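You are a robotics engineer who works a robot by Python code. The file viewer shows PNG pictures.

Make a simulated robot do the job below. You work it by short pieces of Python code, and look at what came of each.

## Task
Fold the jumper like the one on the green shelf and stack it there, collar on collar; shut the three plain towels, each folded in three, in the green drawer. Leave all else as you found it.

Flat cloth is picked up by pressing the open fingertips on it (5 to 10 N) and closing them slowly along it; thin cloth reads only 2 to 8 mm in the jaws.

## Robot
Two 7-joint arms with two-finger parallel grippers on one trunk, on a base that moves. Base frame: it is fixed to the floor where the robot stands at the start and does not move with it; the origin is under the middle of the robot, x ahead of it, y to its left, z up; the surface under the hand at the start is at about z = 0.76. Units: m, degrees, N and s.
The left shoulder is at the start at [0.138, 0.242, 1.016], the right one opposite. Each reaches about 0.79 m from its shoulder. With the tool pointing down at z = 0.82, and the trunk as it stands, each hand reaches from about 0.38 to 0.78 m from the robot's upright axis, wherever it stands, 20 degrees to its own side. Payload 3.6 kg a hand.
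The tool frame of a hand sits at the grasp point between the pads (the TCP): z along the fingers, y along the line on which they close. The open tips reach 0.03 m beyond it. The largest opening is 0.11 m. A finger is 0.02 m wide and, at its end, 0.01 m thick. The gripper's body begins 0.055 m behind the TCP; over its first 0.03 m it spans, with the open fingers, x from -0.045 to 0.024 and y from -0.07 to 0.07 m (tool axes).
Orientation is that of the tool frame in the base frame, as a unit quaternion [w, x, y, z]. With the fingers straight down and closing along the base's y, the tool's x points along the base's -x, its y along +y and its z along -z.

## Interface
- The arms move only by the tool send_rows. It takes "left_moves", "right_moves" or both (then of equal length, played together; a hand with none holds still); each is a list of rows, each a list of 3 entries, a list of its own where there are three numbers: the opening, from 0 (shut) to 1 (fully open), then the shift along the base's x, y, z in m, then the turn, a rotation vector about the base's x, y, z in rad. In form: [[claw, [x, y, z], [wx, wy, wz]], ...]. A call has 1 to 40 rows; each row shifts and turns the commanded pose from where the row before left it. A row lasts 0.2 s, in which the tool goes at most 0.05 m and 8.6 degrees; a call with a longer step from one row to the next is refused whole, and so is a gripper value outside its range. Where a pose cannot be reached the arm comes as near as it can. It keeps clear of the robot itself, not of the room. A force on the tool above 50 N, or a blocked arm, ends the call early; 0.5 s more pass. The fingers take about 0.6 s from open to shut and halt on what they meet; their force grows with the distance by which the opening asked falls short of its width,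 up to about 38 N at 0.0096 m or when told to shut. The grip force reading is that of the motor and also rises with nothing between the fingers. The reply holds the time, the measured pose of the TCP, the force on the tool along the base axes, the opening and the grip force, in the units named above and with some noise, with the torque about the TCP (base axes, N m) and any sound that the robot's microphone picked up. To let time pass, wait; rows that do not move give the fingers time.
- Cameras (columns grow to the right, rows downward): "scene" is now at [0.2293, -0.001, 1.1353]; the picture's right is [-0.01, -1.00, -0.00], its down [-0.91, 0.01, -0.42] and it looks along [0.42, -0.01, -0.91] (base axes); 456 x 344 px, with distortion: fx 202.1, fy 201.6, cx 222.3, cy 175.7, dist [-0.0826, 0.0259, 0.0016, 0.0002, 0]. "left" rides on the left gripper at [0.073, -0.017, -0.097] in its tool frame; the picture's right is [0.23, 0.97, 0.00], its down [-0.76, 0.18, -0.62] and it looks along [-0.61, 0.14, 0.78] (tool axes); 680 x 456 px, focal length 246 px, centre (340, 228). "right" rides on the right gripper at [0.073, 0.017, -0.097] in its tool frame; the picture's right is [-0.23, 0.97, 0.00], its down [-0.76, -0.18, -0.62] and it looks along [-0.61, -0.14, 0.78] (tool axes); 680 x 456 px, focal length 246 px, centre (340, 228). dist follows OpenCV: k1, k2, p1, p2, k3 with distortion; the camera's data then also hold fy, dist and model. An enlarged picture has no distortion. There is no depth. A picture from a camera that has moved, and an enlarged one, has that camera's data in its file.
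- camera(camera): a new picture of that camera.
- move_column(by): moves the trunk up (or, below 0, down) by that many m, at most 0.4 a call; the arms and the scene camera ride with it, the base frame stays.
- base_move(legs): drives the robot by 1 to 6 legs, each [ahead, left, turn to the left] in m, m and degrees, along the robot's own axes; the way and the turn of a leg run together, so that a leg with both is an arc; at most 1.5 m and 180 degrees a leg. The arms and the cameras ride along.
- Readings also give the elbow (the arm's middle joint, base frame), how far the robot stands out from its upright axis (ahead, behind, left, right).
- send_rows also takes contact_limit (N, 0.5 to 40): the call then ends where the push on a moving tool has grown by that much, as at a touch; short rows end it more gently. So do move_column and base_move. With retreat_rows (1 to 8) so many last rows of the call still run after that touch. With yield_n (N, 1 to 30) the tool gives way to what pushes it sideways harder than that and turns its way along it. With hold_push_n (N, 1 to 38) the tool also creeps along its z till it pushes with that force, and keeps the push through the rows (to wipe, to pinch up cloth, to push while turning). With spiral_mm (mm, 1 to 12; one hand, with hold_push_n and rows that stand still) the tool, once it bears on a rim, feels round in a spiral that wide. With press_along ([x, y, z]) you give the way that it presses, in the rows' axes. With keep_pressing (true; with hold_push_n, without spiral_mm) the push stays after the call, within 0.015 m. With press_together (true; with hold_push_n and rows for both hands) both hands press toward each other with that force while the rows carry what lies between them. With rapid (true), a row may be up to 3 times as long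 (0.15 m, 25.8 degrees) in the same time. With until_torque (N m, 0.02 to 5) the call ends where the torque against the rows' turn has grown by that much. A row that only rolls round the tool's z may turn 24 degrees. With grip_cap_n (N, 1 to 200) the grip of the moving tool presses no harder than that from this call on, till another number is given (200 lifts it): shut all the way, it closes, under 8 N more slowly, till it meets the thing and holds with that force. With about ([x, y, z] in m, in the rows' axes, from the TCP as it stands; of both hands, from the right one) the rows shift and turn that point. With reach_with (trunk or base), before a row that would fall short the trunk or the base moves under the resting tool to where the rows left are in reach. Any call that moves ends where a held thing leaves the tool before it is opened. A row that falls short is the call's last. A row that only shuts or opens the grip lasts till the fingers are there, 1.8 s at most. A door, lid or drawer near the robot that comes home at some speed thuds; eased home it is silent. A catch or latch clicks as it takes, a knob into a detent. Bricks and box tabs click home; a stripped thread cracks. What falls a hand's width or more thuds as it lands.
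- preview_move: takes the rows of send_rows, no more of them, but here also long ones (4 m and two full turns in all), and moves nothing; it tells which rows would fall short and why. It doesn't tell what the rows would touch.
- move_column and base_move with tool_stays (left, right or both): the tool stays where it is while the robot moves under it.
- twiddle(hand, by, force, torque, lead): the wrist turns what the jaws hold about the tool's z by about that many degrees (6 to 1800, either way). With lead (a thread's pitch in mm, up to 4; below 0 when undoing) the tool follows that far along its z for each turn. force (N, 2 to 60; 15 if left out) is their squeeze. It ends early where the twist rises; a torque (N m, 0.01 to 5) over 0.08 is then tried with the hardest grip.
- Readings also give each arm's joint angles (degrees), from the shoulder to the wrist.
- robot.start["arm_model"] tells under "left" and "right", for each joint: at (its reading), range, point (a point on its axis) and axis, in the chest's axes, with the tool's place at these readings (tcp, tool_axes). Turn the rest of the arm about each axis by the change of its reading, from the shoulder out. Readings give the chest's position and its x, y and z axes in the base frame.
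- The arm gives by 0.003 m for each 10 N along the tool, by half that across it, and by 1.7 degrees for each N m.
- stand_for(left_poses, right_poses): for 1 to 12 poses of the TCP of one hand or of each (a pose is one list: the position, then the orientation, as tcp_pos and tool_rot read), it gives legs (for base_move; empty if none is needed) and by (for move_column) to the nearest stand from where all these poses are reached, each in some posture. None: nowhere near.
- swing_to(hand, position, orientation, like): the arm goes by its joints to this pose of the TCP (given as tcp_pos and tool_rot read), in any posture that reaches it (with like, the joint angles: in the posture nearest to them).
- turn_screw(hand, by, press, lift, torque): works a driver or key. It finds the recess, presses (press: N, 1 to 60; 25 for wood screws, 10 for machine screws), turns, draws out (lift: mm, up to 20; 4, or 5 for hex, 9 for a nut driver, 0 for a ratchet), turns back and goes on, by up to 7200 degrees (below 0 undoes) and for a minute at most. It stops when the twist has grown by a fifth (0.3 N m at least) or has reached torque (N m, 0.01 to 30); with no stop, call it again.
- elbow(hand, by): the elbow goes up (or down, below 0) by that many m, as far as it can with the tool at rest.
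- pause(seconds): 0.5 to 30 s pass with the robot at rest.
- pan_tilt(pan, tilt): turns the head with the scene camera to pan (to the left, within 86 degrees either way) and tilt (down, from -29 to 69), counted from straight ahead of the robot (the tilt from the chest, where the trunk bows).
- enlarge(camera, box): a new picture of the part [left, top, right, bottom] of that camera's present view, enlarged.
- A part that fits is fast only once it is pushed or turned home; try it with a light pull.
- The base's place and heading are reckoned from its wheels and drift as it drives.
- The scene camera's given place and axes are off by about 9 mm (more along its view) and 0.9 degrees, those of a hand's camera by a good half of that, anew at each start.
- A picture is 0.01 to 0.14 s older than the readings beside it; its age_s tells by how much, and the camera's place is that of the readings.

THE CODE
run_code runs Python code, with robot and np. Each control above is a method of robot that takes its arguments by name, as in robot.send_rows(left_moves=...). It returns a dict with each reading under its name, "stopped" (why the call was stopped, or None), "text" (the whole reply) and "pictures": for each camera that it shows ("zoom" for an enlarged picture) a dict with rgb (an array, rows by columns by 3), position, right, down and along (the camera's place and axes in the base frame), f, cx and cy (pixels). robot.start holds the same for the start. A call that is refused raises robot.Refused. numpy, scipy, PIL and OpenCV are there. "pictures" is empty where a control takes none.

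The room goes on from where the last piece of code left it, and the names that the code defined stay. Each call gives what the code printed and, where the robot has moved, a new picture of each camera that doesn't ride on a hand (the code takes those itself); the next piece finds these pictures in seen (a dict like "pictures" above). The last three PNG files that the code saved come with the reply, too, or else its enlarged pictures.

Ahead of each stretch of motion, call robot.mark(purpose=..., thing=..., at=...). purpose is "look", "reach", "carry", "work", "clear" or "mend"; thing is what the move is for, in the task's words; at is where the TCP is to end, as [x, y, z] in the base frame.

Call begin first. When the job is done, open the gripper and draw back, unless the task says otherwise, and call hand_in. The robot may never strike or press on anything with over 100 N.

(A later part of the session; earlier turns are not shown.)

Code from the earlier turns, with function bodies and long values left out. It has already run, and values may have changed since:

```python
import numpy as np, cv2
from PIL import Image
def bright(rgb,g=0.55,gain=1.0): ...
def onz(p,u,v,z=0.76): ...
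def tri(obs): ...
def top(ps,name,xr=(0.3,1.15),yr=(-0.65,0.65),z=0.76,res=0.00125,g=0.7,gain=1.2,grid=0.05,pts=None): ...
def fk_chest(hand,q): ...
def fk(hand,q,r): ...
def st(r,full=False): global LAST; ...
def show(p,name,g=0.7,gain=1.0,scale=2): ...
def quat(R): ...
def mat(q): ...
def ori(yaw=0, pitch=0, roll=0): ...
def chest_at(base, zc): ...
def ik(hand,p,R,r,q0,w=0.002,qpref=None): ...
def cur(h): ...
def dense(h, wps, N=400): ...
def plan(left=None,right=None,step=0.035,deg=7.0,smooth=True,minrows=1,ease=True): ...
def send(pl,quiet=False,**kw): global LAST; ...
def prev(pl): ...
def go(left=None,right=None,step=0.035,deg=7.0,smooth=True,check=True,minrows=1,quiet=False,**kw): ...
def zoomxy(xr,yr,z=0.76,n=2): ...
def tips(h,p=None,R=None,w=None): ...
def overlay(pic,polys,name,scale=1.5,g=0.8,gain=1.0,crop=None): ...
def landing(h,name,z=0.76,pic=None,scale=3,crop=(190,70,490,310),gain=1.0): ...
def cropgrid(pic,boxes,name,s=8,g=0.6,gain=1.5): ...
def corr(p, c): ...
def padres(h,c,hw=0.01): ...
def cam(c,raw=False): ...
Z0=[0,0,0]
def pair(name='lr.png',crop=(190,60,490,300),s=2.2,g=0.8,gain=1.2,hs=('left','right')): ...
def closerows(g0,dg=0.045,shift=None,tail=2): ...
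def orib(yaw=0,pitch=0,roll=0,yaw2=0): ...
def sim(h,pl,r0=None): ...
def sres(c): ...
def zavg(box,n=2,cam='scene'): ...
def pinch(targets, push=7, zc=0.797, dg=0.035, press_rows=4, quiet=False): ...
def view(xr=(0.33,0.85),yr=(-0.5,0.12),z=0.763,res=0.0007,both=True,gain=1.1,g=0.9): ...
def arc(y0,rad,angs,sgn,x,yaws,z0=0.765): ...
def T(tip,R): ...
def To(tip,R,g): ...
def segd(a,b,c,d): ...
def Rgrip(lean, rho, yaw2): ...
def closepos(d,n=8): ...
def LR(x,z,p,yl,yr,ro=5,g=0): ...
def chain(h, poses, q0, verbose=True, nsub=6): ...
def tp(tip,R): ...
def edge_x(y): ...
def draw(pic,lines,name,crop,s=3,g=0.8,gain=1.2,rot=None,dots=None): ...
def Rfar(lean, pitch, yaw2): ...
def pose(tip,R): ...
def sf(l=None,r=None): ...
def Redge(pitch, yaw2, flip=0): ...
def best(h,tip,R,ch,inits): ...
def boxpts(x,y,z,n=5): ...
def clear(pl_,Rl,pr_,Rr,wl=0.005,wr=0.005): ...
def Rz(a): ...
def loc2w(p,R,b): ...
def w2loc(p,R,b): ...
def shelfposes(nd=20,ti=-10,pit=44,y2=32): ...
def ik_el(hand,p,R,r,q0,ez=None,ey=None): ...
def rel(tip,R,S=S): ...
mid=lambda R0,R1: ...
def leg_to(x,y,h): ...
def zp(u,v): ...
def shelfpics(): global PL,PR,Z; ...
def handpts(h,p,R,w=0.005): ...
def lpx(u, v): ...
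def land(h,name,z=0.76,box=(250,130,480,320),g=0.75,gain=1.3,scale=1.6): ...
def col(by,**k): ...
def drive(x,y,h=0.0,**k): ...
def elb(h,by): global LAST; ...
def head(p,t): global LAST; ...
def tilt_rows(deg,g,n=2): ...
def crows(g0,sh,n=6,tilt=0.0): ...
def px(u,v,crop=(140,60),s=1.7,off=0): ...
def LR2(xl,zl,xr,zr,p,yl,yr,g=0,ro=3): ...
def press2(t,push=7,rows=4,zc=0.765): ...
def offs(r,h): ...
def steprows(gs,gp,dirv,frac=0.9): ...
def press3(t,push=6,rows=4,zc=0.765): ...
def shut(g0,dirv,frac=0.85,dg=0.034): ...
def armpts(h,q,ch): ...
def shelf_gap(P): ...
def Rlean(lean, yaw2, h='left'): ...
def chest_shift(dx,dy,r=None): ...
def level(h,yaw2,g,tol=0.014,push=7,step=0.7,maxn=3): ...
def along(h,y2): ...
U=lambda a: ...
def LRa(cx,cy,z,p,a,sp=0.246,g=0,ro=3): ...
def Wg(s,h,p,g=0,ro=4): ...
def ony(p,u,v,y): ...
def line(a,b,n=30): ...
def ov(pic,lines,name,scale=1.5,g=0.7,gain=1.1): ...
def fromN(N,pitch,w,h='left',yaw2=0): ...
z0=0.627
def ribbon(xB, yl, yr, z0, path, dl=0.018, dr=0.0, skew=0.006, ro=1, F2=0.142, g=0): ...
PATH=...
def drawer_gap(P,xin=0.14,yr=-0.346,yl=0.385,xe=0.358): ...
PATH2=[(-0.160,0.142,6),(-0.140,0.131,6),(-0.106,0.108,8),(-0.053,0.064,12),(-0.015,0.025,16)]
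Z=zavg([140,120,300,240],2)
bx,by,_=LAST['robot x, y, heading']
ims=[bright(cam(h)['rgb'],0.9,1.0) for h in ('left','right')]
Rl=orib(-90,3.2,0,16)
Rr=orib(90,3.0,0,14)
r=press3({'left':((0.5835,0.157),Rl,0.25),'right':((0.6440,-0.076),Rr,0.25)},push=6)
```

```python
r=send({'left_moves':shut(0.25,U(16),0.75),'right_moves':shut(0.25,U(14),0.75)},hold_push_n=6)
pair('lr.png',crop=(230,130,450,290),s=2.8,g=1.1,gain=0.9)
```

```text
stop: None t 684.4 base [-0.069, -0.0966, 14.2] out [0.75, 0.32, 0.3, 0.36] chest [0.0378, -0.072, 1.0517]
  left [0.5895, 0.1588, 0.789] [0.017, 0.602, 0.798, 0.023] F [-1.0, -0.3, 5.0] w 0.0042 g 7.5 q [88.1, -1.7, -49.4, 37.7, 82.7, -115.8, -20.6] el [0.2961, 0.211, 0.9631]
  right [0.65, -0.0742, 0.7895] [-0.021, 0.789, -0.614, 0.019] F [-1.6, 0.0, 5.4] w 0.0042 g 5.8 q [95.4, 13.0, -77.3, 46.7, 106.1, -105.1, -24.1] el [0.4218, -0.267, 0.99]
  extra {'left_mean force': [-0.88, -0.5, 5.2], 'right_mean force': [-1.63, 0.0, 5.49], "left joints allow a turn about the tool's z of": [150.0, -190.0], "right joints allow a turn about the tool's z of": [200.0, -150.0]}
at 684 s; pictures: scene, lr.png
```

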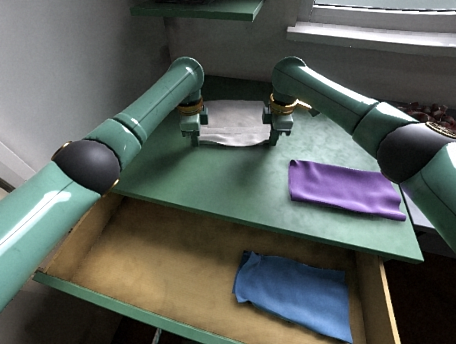

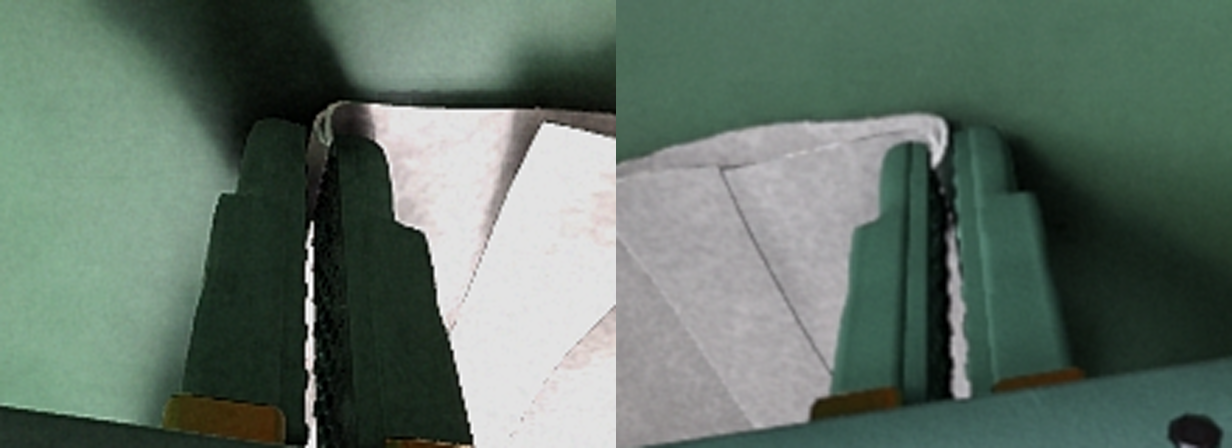

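```python
robot.mark(purpose='carry',thing='grey towel, into the green drawer',at=[0.30,0.23,0.675])
SP=0.241
W=[LRa(0.620,0.0425,0.785,7,14.6,SP,ro=0),LRa(0.622,0.043,0.92,19,14.6,SP,ro=1),LRa(0.615,0.043,1.068,30,13,SP,ro=1)]
pl=plan(left=[w[0] for w in W],right=[w[1] for w in W],step=0.03)
S=sim('left',pl); print([np.round(pts[3],2) for q,e,pts in S][::3], S[-1][0].round())
if prev(pl):
    r=send(pl)
    p=cam('scene'); show(p,'s.png',0.6,1.3,2.2)
    ims=[bright(cam(h)['rgb'],0.8,1.0) for h in ('left','right')]; Image.fromarray(np.hstack(ims)).save('lr.png')
```

```text
[array([0.29, 0.22, 0.96]), array([0.29, 0.25, 0.97]), array([0.29, 0.26, 1.01]), array([0.29, 0.26, 1.05])] [ 109.    7.  -46.   68.  103. -142.    6.]
12 rows: every row is in reach
stop: None t 687.3 base [-0.069, -0.0966, 14.2] out [0.71, 0.32, 0.34, 0.42] chest [0.0387, -0.0715, 1.0515]
  left [0.5741, 0.158, 1.0906] [0.164, 0.6, 0.759, 0.195] F [0.4, -0.3, -0.9] w 0.0025 g 38.2 q [108.7, 7.6, -46.4, 68.4, 103.4, -141.9, 6.6] el [0.2932, 0.264, 1.0751]
  right [0.6291, -0.0778, 1.0903] [-0.206, 0.755, -0.604, 0.15] F [-0.3, 0.4, -0.3] w 0.0025 g 37.4 q [121.3, 24.7, -72.2, 75.4, 114.3, -119.1, -0.4] el [0.4171, -0.3329, 1.1269]
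  extra {"left joints allow a turn about the tool's z of": [180.0, -170.0], "right joints allow a turn about the tool's z of": [200.0, -190.0]}
at 688 s; pictures: scene, s.png, lr.png
```

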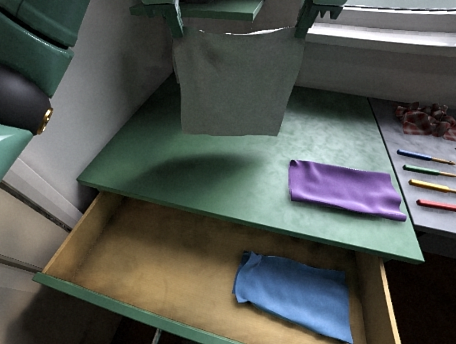

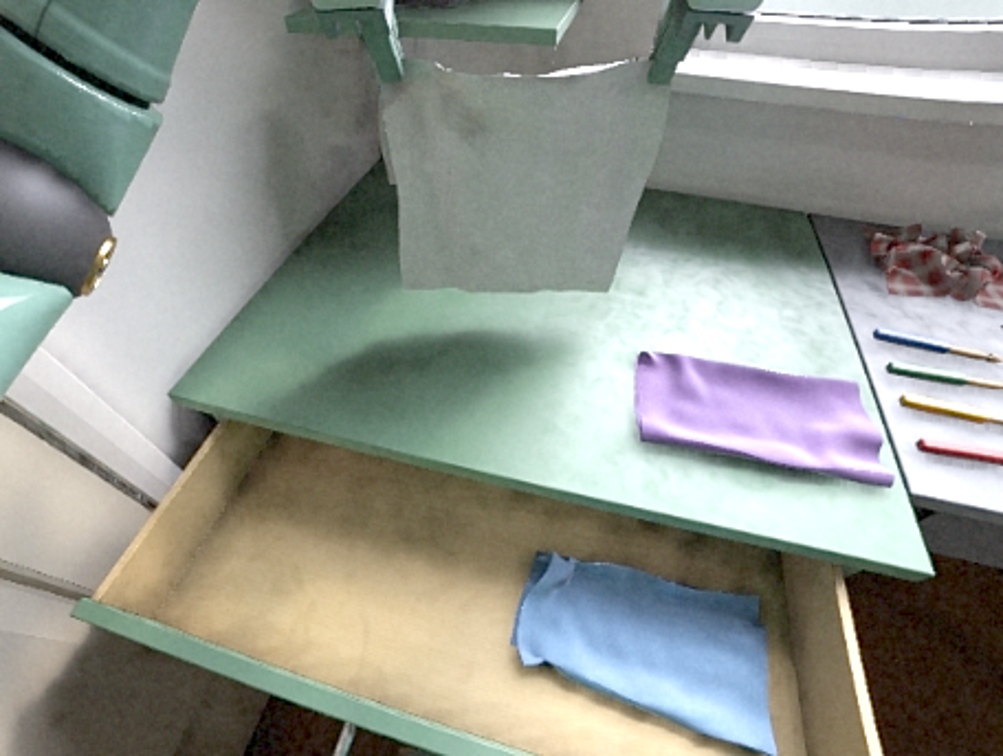

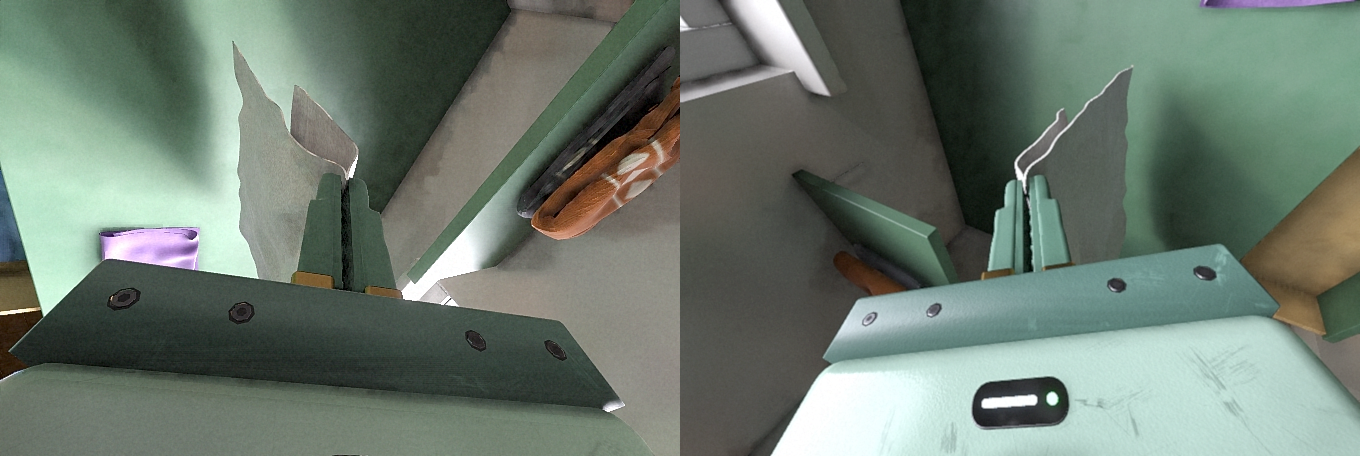

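```python
r=drive(-0.335,-0.165,18)
p=cam('scene'); show(p,'s.png',0.6,1.3,2.2)
pl_=cam('left'); pr_=cam('right')
ims=[bright(q['rgb'],0.7,1.1) for q in (pl_,pr_)]; Image.fromarray(np.hstack(ims)).save('lr.png')
top([p],'t.png',xr=(0.08,0.45),yr=(-0.4,0.45),z=0.63,res=0.0008,g=0.6,gain=1.4)
```

```text
stop: None t 691.8 base [-0.3346, -0.1635, 18.4] out [0.71, 0.31, 0.34, 0.42] chest [-0.2317, -0.1322, 1.0517]
  left [0.2865, 0.1336, 1.0914] [0.161, 0.573, 0.779, 0.2] F [0.4, -0.3, -0.6] w 0.0025 g 38.4 q [108.5, 7.8, -46.2, 68.8, 103.2, -141.5, 6.5] el [-0.0011, 0.2211, 1.0741]
  right [0.3573, -0.0989, 1.0908] [-0.212, 0.775, -0.577, 0.143] F [-0.2, 0.3, -0.1] w 0.0025 g 37.9 q [121.3, 24.7, -72.3, 75.4, 114.3, -119.1, -0.3] el [0.1642, -0.3672, 1.1268]
at 693 s; pictures: scene, s.png, lr.png, t.png
```

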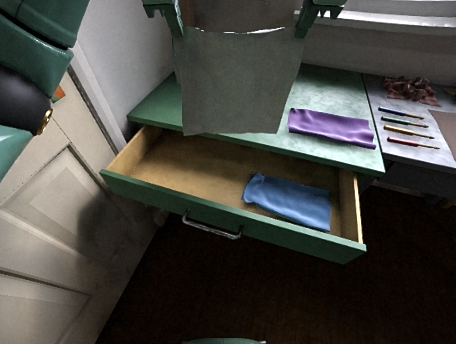

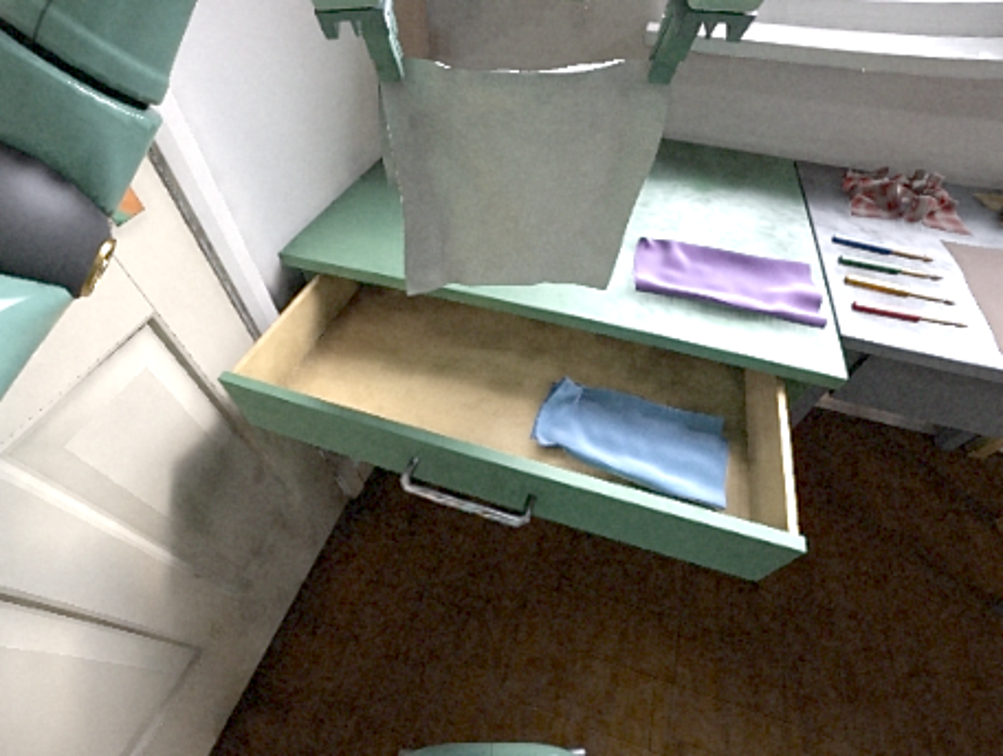

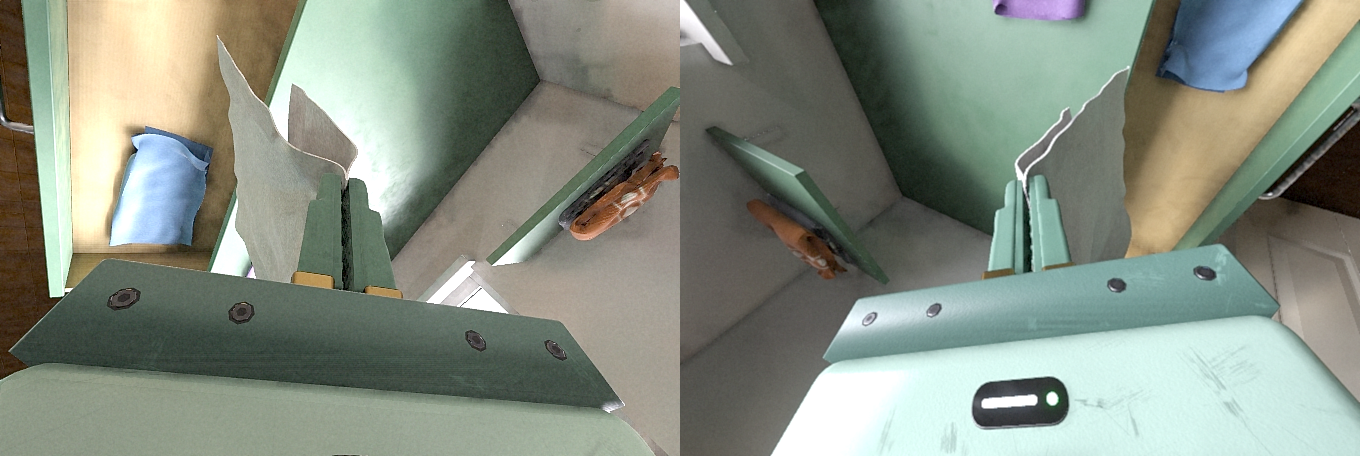

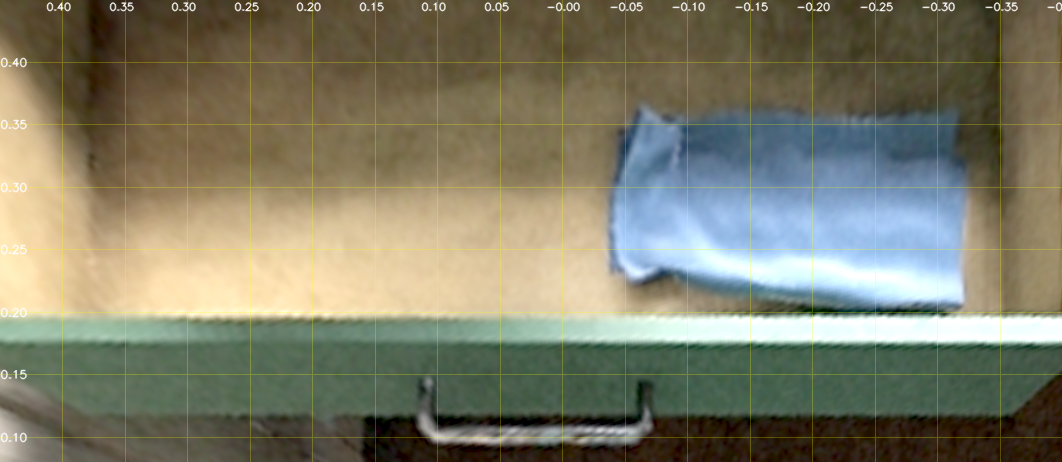

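```python
s=2.2
print('front inner top',onz(p,232/s,372/s,0.729),onz(p,520/s,456/s,0.729),onz(p,800/s,535/s,0.729))
print('front inner top (left cam)',onz(pl_,43,0,0.729),onz(pl_,62,290,0.729))
print('table edge',onz(p,281/s,254/s,0.757),onz(p,600/s,321/s,0.757),onz(p,847/s,379/s,0.757),onz(pl_,307,0,0.757),onz(pr_,1155-680,0,0.757))
print('blue left edge',onz(pl_,146,126,0.63),onz(pl_,213,148,0.63),onz(pr_,1157-680,77,0.63),onz(pr_,1225-680,92,0.63))
pl_=cam('left'); pr_=cam('right'); Z=zavg([160,10,320,150],3); Zl=zavg([190,10,400,200],2,'left'); Zr=zavg([310,40,490,200],2,'right')
show(Z,'a.png',0.55,1.6,2.0); show(Zl,'l.png',0.7,1.1,1.5); show(Zr,'r.png',0.7,1.1,1.5)
```

```text
front inner top [0.142 0.377 0.729] [ 0.142 -0.045  0.729] [ 0.142 -0.362  0.729]
front inner top (left cam) [0.142 0.107 0.729] [ 0.142 -0.336  0.729]
table edge [0.373 0.445 0.757] [ 0.372 -0.096  0.757] [ 0.371 -0.428  0.757] [0.375 0.244 0.757] [ 0.37  -0.159  0.757]
blue left edge [ 0.235 -0.033  0.63 ] [ 0.344 -0.041  0.63 ] [ 0.342 -0.053  0.63 ] [ 0.234 -0.049  0.63 ]
at 694 s; pictures: a.png, l.png, r.png
```

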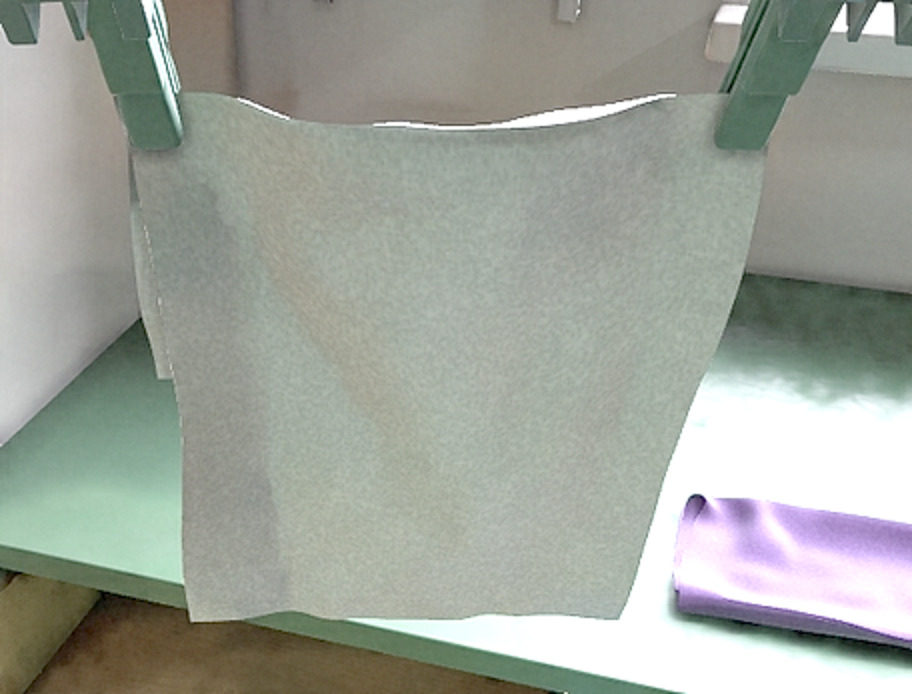

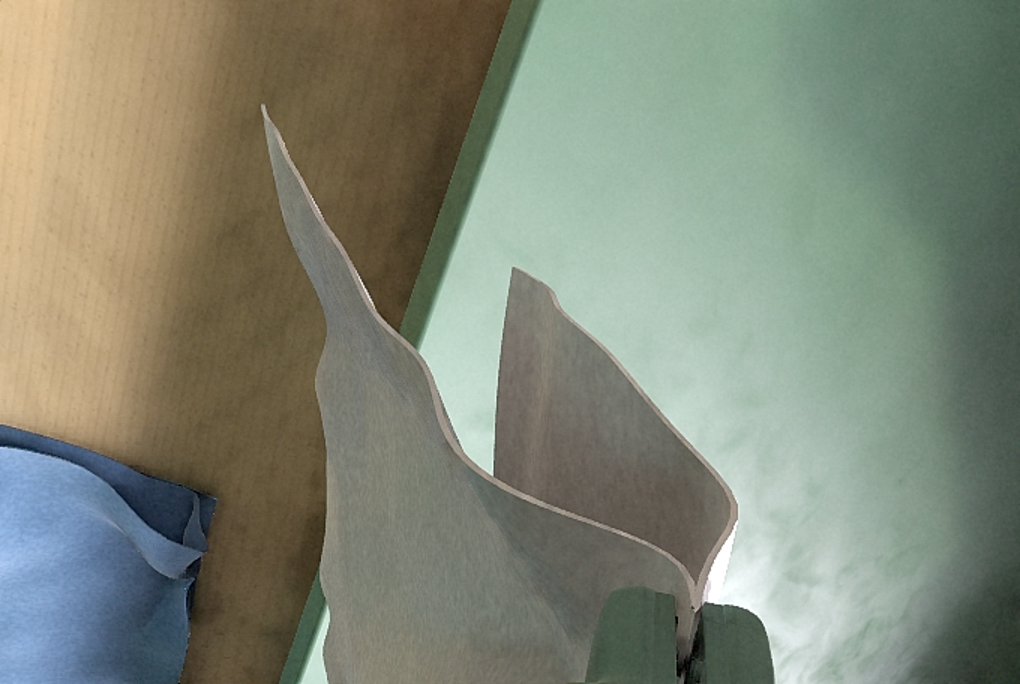

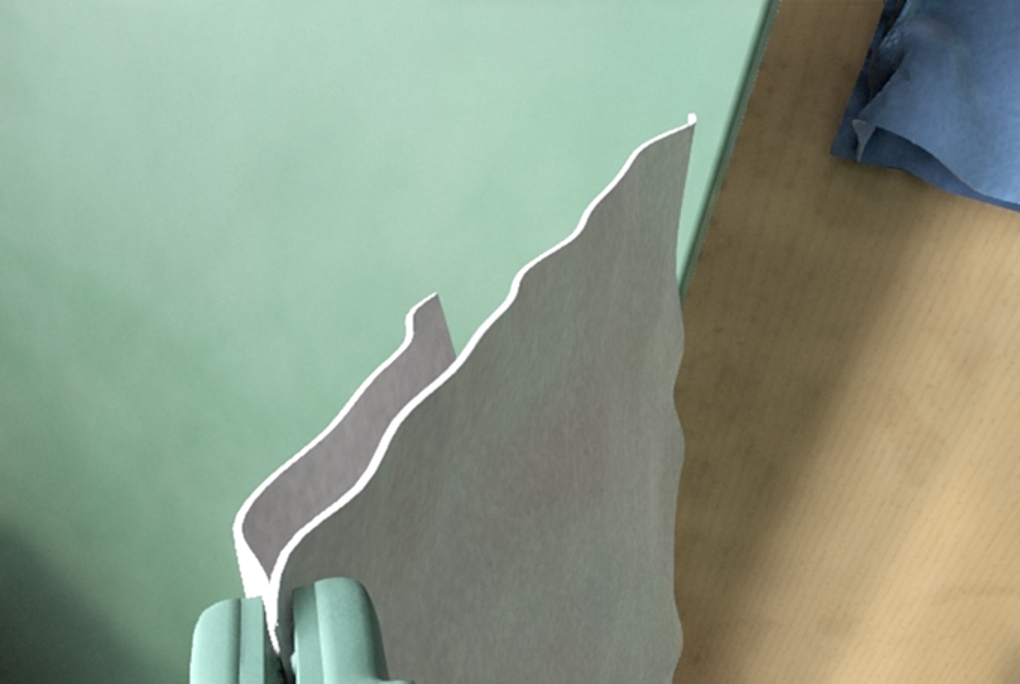

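```python
BL=tri([(Z,190/2,622/2),(Zl,263/1.5,104/1.5)]); BR=tri([(Z,620/2,620/2),(Zr,693/1.5,117/1.5)]); AL=tri([(Z,158/2,378/2),(Zl,513/1.5,267/1.5)])
print(BL,BR,AL, cur('left')[0]+0.03*cur('left')[1][:,2],cur('right')[0]+0.03*cur('right')[1][:,2])
yl,yr=0.232,-0.010
W0=[LR2(0.312,1.03,0.345,1.03,27,0.185,-0.054,ro=1),LR2(0.320,0.93,0.320,0.93,21,yl,yr,ro=1)]
W0[0]=LRa(0.325,0.07,1.04,27,7,SP,ro=1)
L,Rw=ribbon(0.292,yl,yr,z0,PATH,dl=0.008,dr=0.008,skew=0.0)
L2,Rw2=ribbon(0.305,yl,yr,z0,PATH2+[(-0.006,0.020,22)],dl=0.008,dr=0.008,skew=0.0)
pl=plan(left=[w[0] for w in W0]+L[:5]+L2[1:],right=[w[1] for w in W0]+Rw[:5]+Rw2[1:],step=0.03); prev(pl)
S=sim('left',pl); print([np.round(pts[3],2) for q,e,pts in S][::2]); print([q.round() for q,e,pts in S][::4])
S=sim('right',pl); print([q.round() for q,e,pts in S][::4])
```

```text
(array([0.286, 0.161, 0.805]), [0.0008, 0.0008]) (array([ 0.378, -0.099,  0.8  ]), [0.0008, 0.0008]) (array([0.309, 0.166, 0.951]), [0.0008, 0.0008]) [0.301 0.137 1.065] [ 0.371 -0.094  1.065]
23 rows: every row is in reach
[array([-0.  ,  0.23,  1.07]), array([-0.01,  0.24,  1.05]), array([-0.01,  0.25,  1.03]), array([-0.02,  0.25,  1.  ]), array([-0.05,  0.28,  0.96]), array([-0.08,  0.31,  0.94]), array([-0.12,  0.33,  0.92]), array([-0.15,  0.34,  0.9 ]), array([-0.12,  0.31,  0.88]), array([-0.1 ,  0.28,  0.88]), array([-0.07,  0.25,  0.88]), array([-0.08,  0.25,  0.87])]
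[array([ 108.,    9.,  -44.,   67.,  102., -140.,    1.]), array([  99.,   13.,  -38.,   59.,   93., -129.,  -31.]), array([  86.,   21.,  -40.,   74.,   99., -131.,  -28.]), array([  74.,   35.,  -44.,   96.,  108., -133.,  -16.]), array([  68.,   31.,  -44.,   89.,   98., -127.,  -25.]), array([ 69.,  17., -45.,  59.,  71., -95., -54.])]
[array([ 122.,   23.,  -74.,   75.,  115., -120.,    4.]), array([ 119.,   12.,  -82.,   72.,  115., -118.,   23.]), array([ 112.,   13.,  -87.,   83.,  114., -113.,   35.]), array([ 106.,   13.,  -92.,   98.,  113., -108.,   48.]), array([  97.,   13.,  -93.,   92.,  105., -103.,   41.]), array([ 88.,  10., -94.,  71.,  86., -89.,  22.])]
at 694 s; pictures: scene
```

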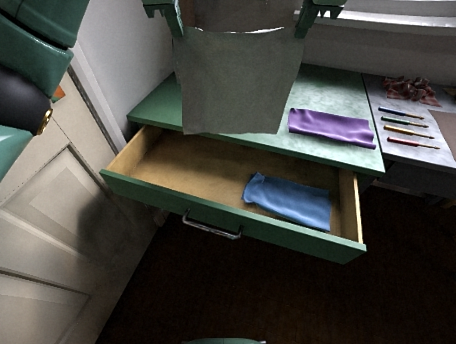

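```python
P1=[(0.321,0.305,21),(0.308,0.270,19),(0.290,0.253,18),(0.246,0.228,16),(0.19,0.178,11),(0.153,0.135,7)]
W=[W0[0]]+[LR2(x,z0+h,x,z0+h,p,yl,yr,ro=1) for x,h,p in P1[:1]]
r=go(left=[w[0] for w in W],right=[w[1] for w in W],step=0.028,quiet=True)
Zh=zavg([130,60,310,220],2); show(Zh,'b.png',0.55,1.6,1.6)
robot.mark(purpose='work',thing='grey towel, second fold in the drawer',at=[0.28,0.232,0.677])
W=[LR2(x,z0+h,x,z0+h,p,yl,yr,ro=1) for x,h,p in P1[1:]]
r=go(left=[w[0] for w in W],right=[w[1] for w in W],step=0.024)
pl_=cam('left'); pr_=cam('right')
ims=[bright(q['rgb'],0.8,1.0) for q in (pl_,pr_)]; Image.fromarray(np.hstack(ims)).save('lr.png')
top([pl_,],'t.png',xr=(0.12,0.40),yr=(-0.08,0.32),z=0.628,res=0.0005,g=0.9,gain=1.0,grid=0.02)
```

```text
8 rows: every row is in reach
11 rows: every row is in reach
stop: None t 699.1 base [-0.3342, -0.1634, 18.4] out [0.64, 0.3, 0.48, 0.34] chest [-0.2316, -0.1321, 1.0522]
  left [0.149, 0.2328, 0.7913] [0.049, 0.705, 0.707, 0.037] F [0.5, -0.1, -0.3] w 0.0025 g 38.2 q [66.3, 34.9, -42.8, 97.3, 104.7, -132.5, -17.8] el [-0.134, 0.325, 0.888]
  right [0.1491, -0.0107, 0.792] [-0.05, 0.706, -0.706, 0.038] F [0.1, 0.4, 0.0] w 0.0025 g 38.2 q [100.1, 13.0, -94.0, 98.5, 108.1, -104.5, 47.5] el [0.1669, -0.3, 1.0069]
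  extra {"left joints allow a turn about the tool's z of": [160.0, -190.0], "right joints allow a turn about the tool's z of": [130.0, -230.0]}
at 699 s; pictures: scene, b.png, lr.png, t.png
```

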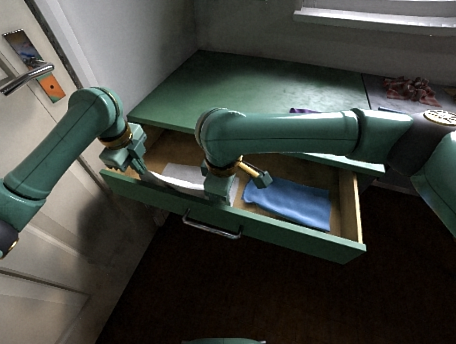

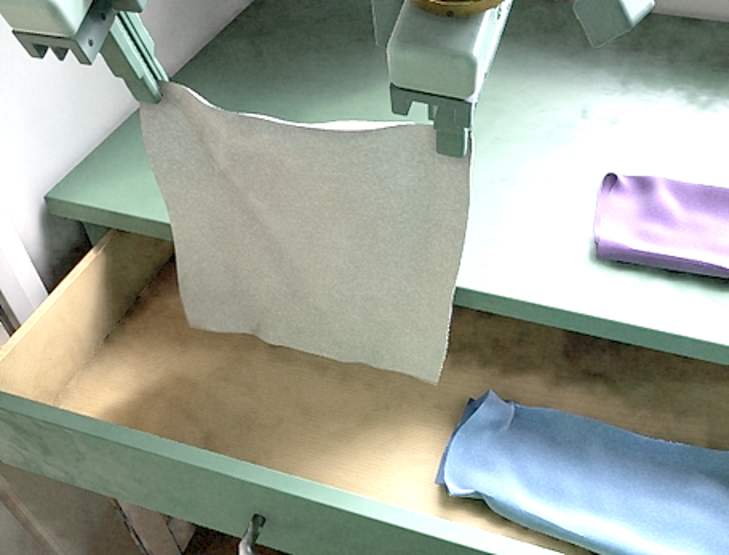

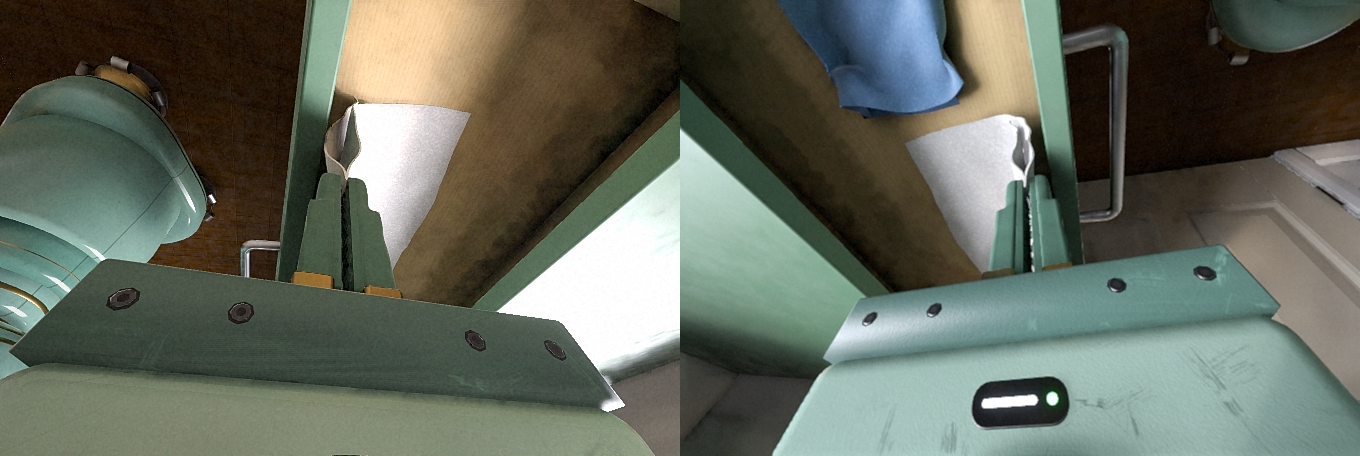

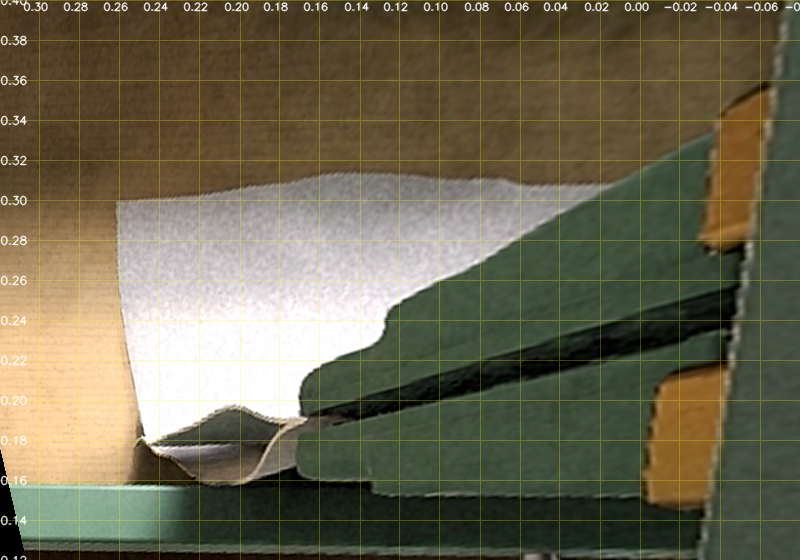

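```python
print(onz(pr_,906-680,144,0.628))
P2=[(0.172,0.124,6),(0.203,0.101,5),(0.252,0.060,6),(0.288,0.023,8)]
W=[LR2(x,z0+h,x,z0+h,p,yl+0.002*i,yr+0.002*i,ro=1) for i,(x,h,p) in enumerate(P2)]
dg=lambda w:[drawer_gap(handpts(h,a[0],a[1],max(0.005,a[2]*0.11)),xin=0.142,yl=0.38,xe=0.37) for h,a in zip(('left','right'),w)]
for w in W: print(dg(w))
r=go(left=[w[0] for w in W],right=[w[1] for w in W],step=0.02)
pair('lr.png',crop=(130,30,550,300),s=1.6,g=0.8,gain=1.1)
Z=zavg([110,120,280,240],2); show(Z,'a.png',0.55,1.6,2.0)
```

```text
[ 0.312 -0.014  0.628]
[[0.025, 0.546, 0.16, 0.122], [0.025, 0.272, 0.16, 0.122]]
[[0.043, 0.543, 0.12, 0.1], [0.043, 0.263, 0.12, 0.1]]
[[0.046, 0.54, 0.06, 0.058], [0.046, 0.249, 0.06, 0.058]]
[[0.063, 0.54, 0.025, 0.021], [0.063, 0.243, 0.025, 0.021]]
10 rows: every row is in reach
stop: None t 701.7 base [-0.3342, -0.1634, 18.4] out [0.77, 0.3, 0.33, 0.31] chest [-0.2315, -0.1321, 1.0522]
  left [0.284, 0.2385, 0.6804] [0.054, 0.706, 0.705, 0.041] F [0.2, 0.0, -0.4] w 0.0025 g 38.2 q [78.0, 7.0, -42.9, 33.0, 69.1, -93.1, -65.3] el [-0.0259, 0.2091, 0.914]
  right [0.2848, -0.0043, 0.6806] [0.054, -0.705, 0.706, -0.043] F [-0.6, 0.4, 0.0] w 0.0025 g 37.8 q [86.5, 5.1, -88.9, 56.1, 92.1, -89.0, 8.8] el [0.1401, -0.2631, 0.937]
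  extra {"left joints allow a turn about the tool's z of": [110.0, -240.0], "right joints allow a turn about the tool's z of": [160.0, -180.0]}
at 702 s; pictures: scene, lr.png, a.png
```

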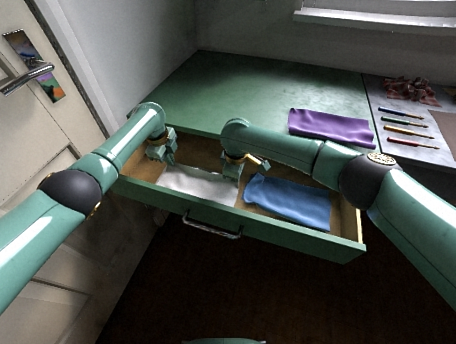

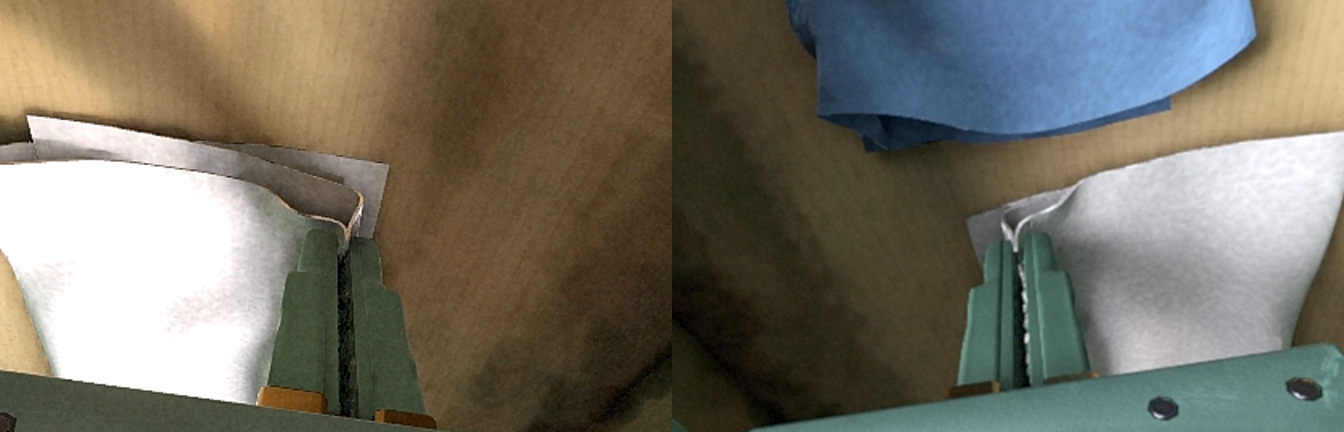

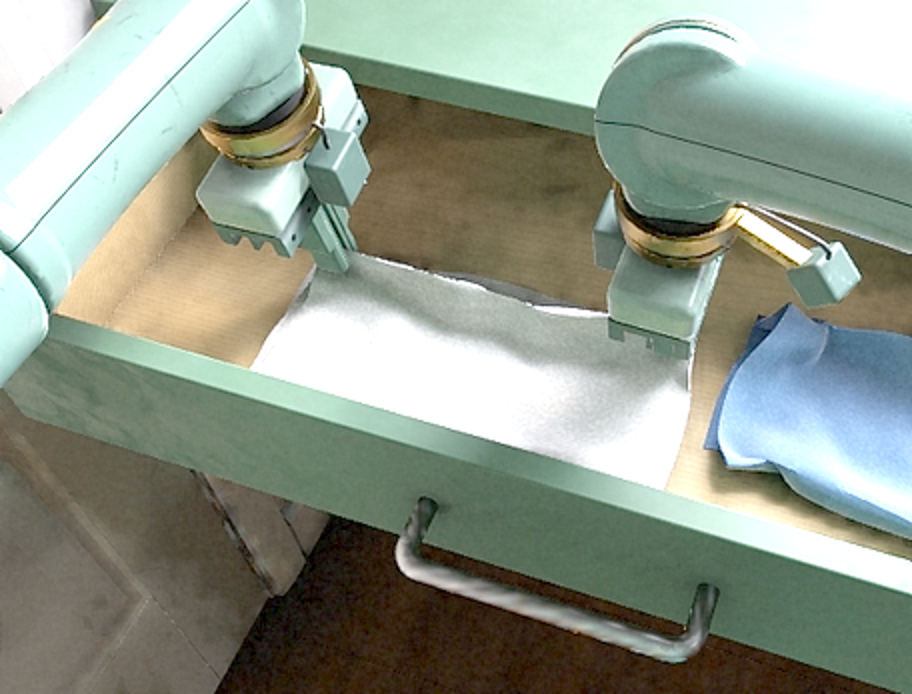

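```python
robot.mark(purpose='clear',thing='grey towel',at=[0.29,0.2,0.79])
yl2,yr2=yl+0.006,yr+0.006
r=send({'left_moves':[[0.2,[0.002,0,0],Z0]]*2,'right_moves':[[0.2,[0.002,0,0],Z0]]*2},quiet=True)
W=[LR2(x,z,x,z,p,yl2,yr2,g=0.2,ro=1) for x,z,p in [(0.306,0.649,15),(0.309,0.672,16),(0.295,0.735,12)]]
for w in W: print(dg(w))
r=go(left=[w[0] for w in W],right=[w[1] for w in W],step=0.016,deg=4)
pair('lr.png',crop=(130,30,550,300),s=1.6,g=0.8,gain=1.1)
Z=zavg([110,120,350,250],3); top([cam('scene'),Z],'t.png',xr=(0.12,0.42),yr=(-0.38,0.32),z=0.635,res=0.0006,g=0.7,gain=1.2)
```

```text
[[0.068, 0.539, 0.018, 0.016], [0.068, 0.242, 0.018, 0.016]]
[[0.075, 0.54, 0.021, 0.038], [0.075, 0.245, 0.021, 0.038]]
[[0.099, 0.548, 0.05, 0.103], [0.099, 0.267, 0.05, 0.103]]
9 rows: every row is in reach
stop: None t 704.8 base [-0.3342, -0.1634, 18.4] out [0.77, 0.3, 0.37, 0.33] chest [-0.2315, -0.132, 1.0522]
  left [0.2889, 0.2389, 0.7638] [0.081, 0.701, 0.705, 0.068] F [0.8, 0.0, -0.6] w 0.0224 g 0.1 q [78.0, 12.8, -39.7, 52.7, 75.6, -108.0, -51.8] el [-0.0391, 0.2392, 0.916]
  right [0.2886, -0.0047, 0.7646] [0.083, -0.703, 0.703, -0.071] F [-0.2, 0.6, -0.1] w 0.0224 g 0.1 q [94.2, 9.6, -87.6, 69.0, 96.1, -98.7, 19.4] el [0.1592, -0.2831, 0.9782]
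  extra {"left joints allow a turn about the tool's z of": [120.0, -260.0], "right joints allow a turn about the tool's z of": [150.0, -190.0]}
at 705 s; pictures: scene, lr.png, t.png
```

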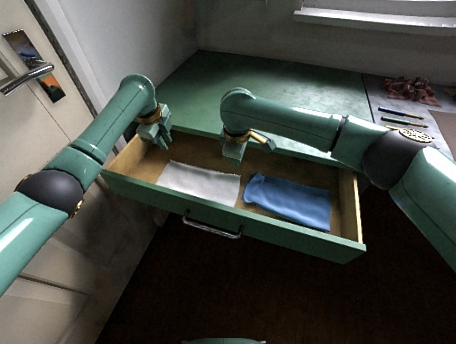

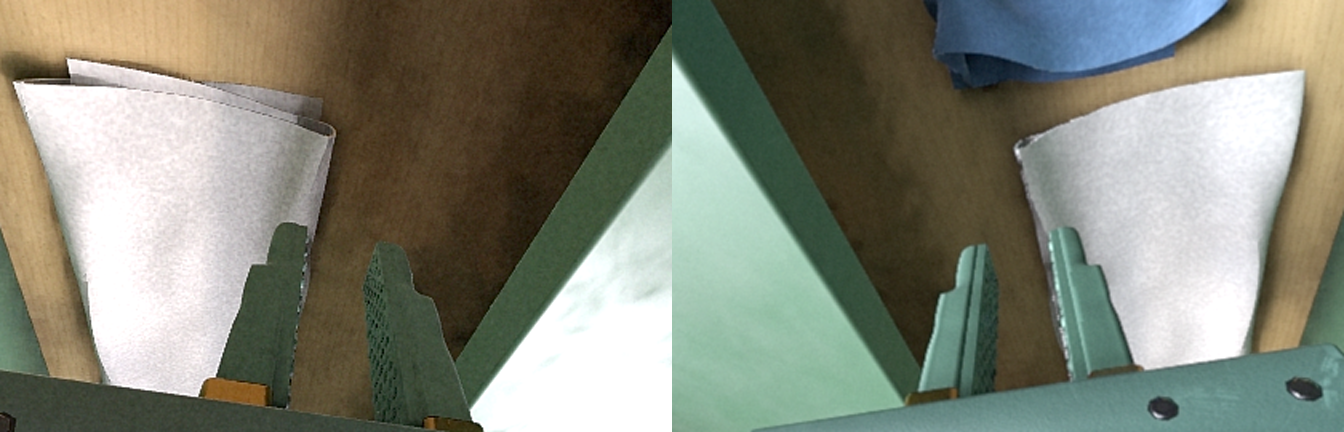

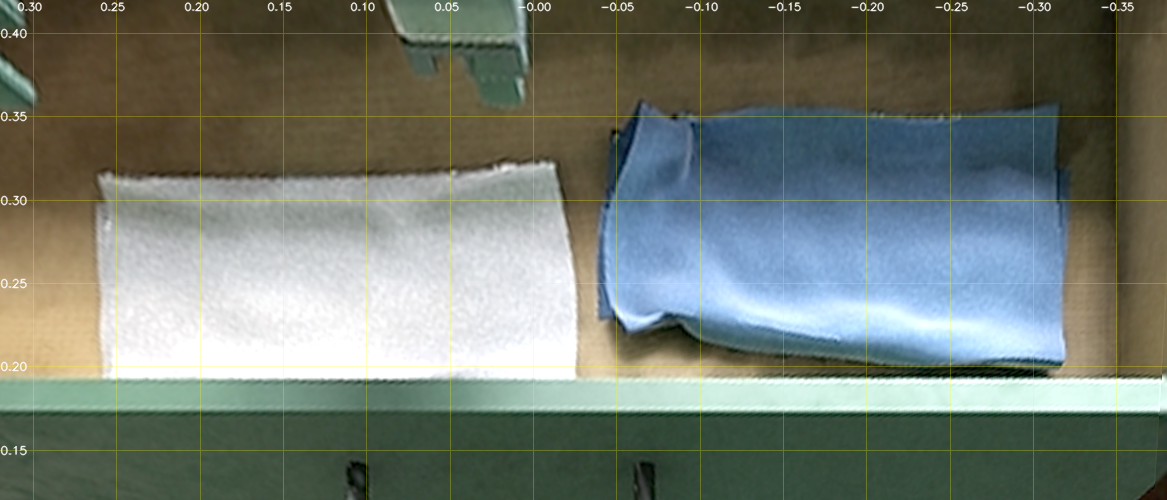

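```python
robot.mark(purpose='reach',thing='purple towel, ends of its far fold',at=[0.59,-0.15,0.79])
bx,by,bh=LAST['robot x, y, heading']; c=np.array([bx,by])+0.655*np.array(U(bh))
W=[LRa(0.292,0.10,0.79,7,5,0.243,g=0.23,ro=1),LRa(c[0],c[1],0.828,0,bh,0.245,g=0.25,ro=0)]
r=go(left=[w[0] for w in W],right=[w[1] for w in W],step=0.035,quiet=True)
r=drive(-0.082,-0.272,0)
view((0.42,0.66),(-0.46,-0.1),0.768,0.0004,both=False,gain=1.2,g=0.8)
Zl=zavg([200,60,460,280],2,'left'); Zr=zavg([240,60,500,280],2,'right'); show(Zl,'l.png',0.9,1.0,1.5); show(Zr,'r.png',0.9,1.0,1.5)
```

```text
5 rows: every row is in reach
stop: None t 711.2 base [-0.075, -0.2741, -0.1] out [0.71, 0.29, 0.36, 0.38] chest [0.0257, -0.274, 1.0523]
  left [0.5734, -0.1482, 0.8584] [-0.001, 0.706, 0.708, 0.0] F [0.5, 0.1, -0.1] w 0.0255 g 0.2 q [88.4, 11.9, -51.7, 63.8, 112.4, -142.4, 5.5] el [0.3451, 0.0089, 0.9649]
  right [0.5737, -0.3934, 0.8584] [0.0, 0.707, -0.707, -0.001] F [-0.1, 0.0, -0.1] w 0.0255 g 0.0 q [101.9, 16.3, -79.5, 62.3, 121.2, -117.7, -5.3] el [0.3501, -0.5761, 1.0248]
at 711 s; pictures: scene, t.png, l.png, r.png
```

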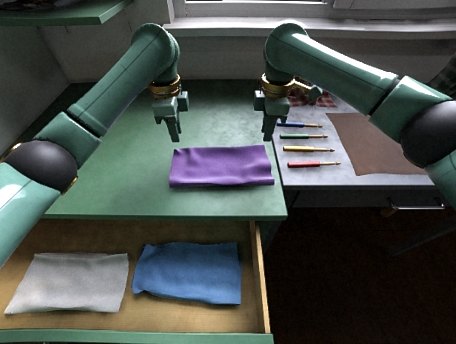

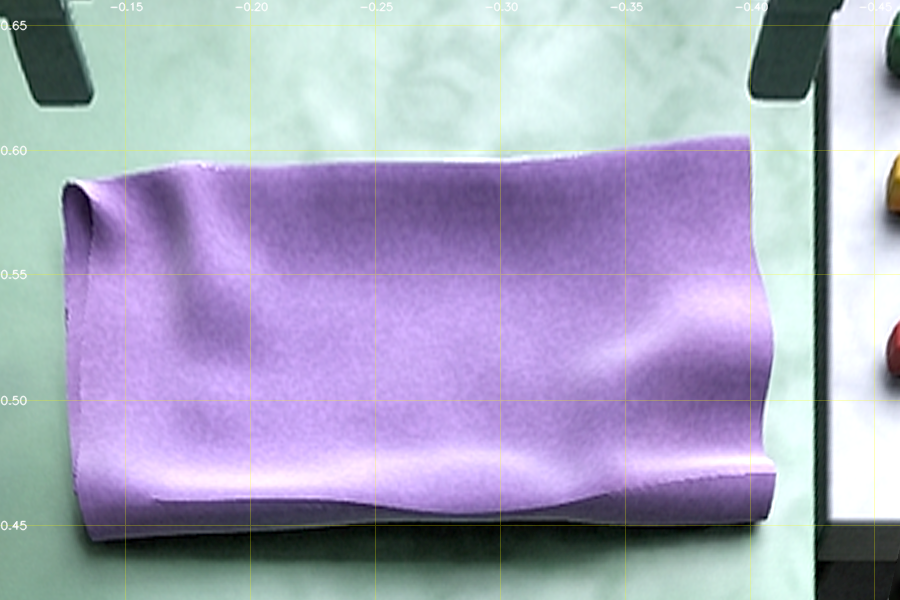

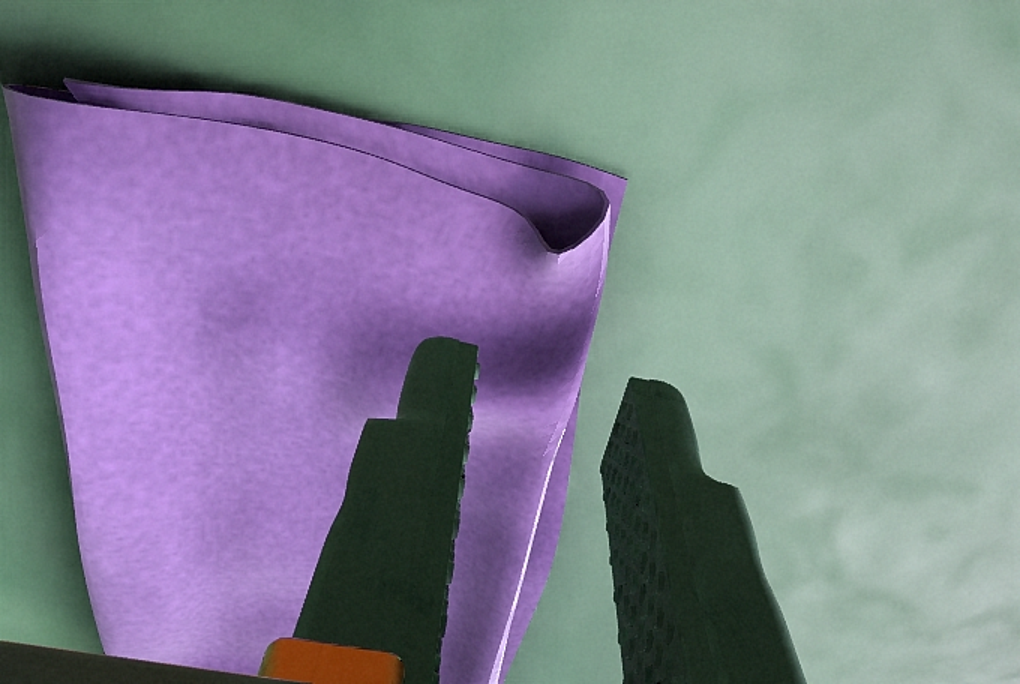

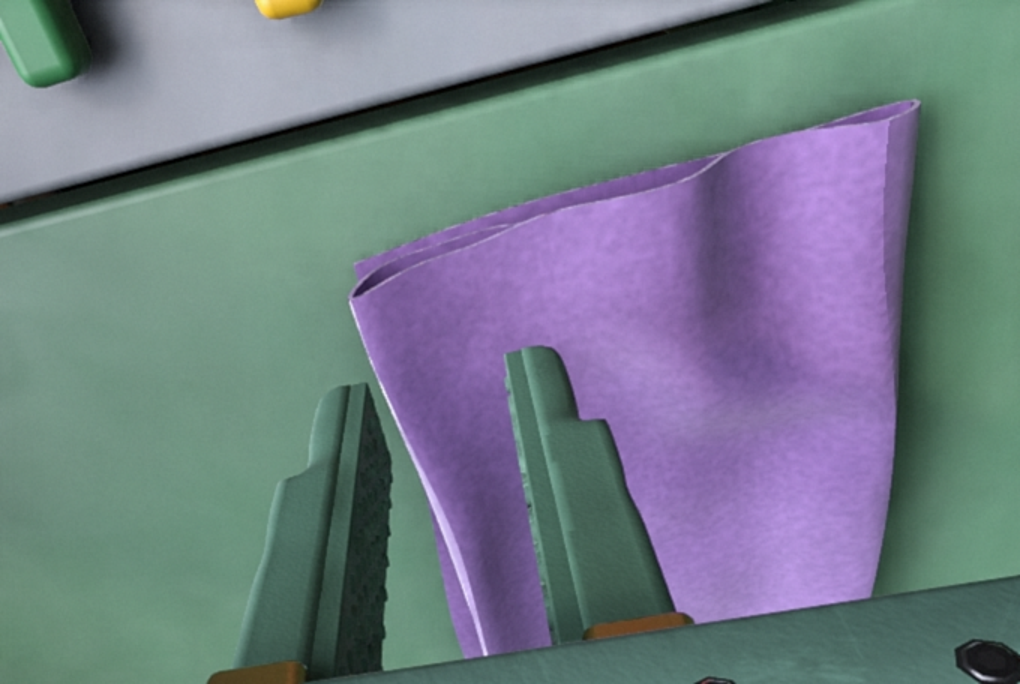

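```python
p=cam('scene'); Zs=zoomxy((0.55,0.63),(-0.43,-0.11),n=3); show(Zs,'a.png',0.8,1.1,2.2)
top([cam('left')],'l.png',xr=(0.52,0.63),yr=(-0.22,-0.10),res=0.00017,z=0.765,g=1.0,gain=1.0,grid=0.01)
top([cam('right')],'r.png',xr=(0.52,0.63),yr=(-0.44,-0.32),res=0.00017,z=0.765,g=1.0,gain=1.0,grid=0.01)
```

```text
at 711 s; pictures: a.png, l.png, r.png
```

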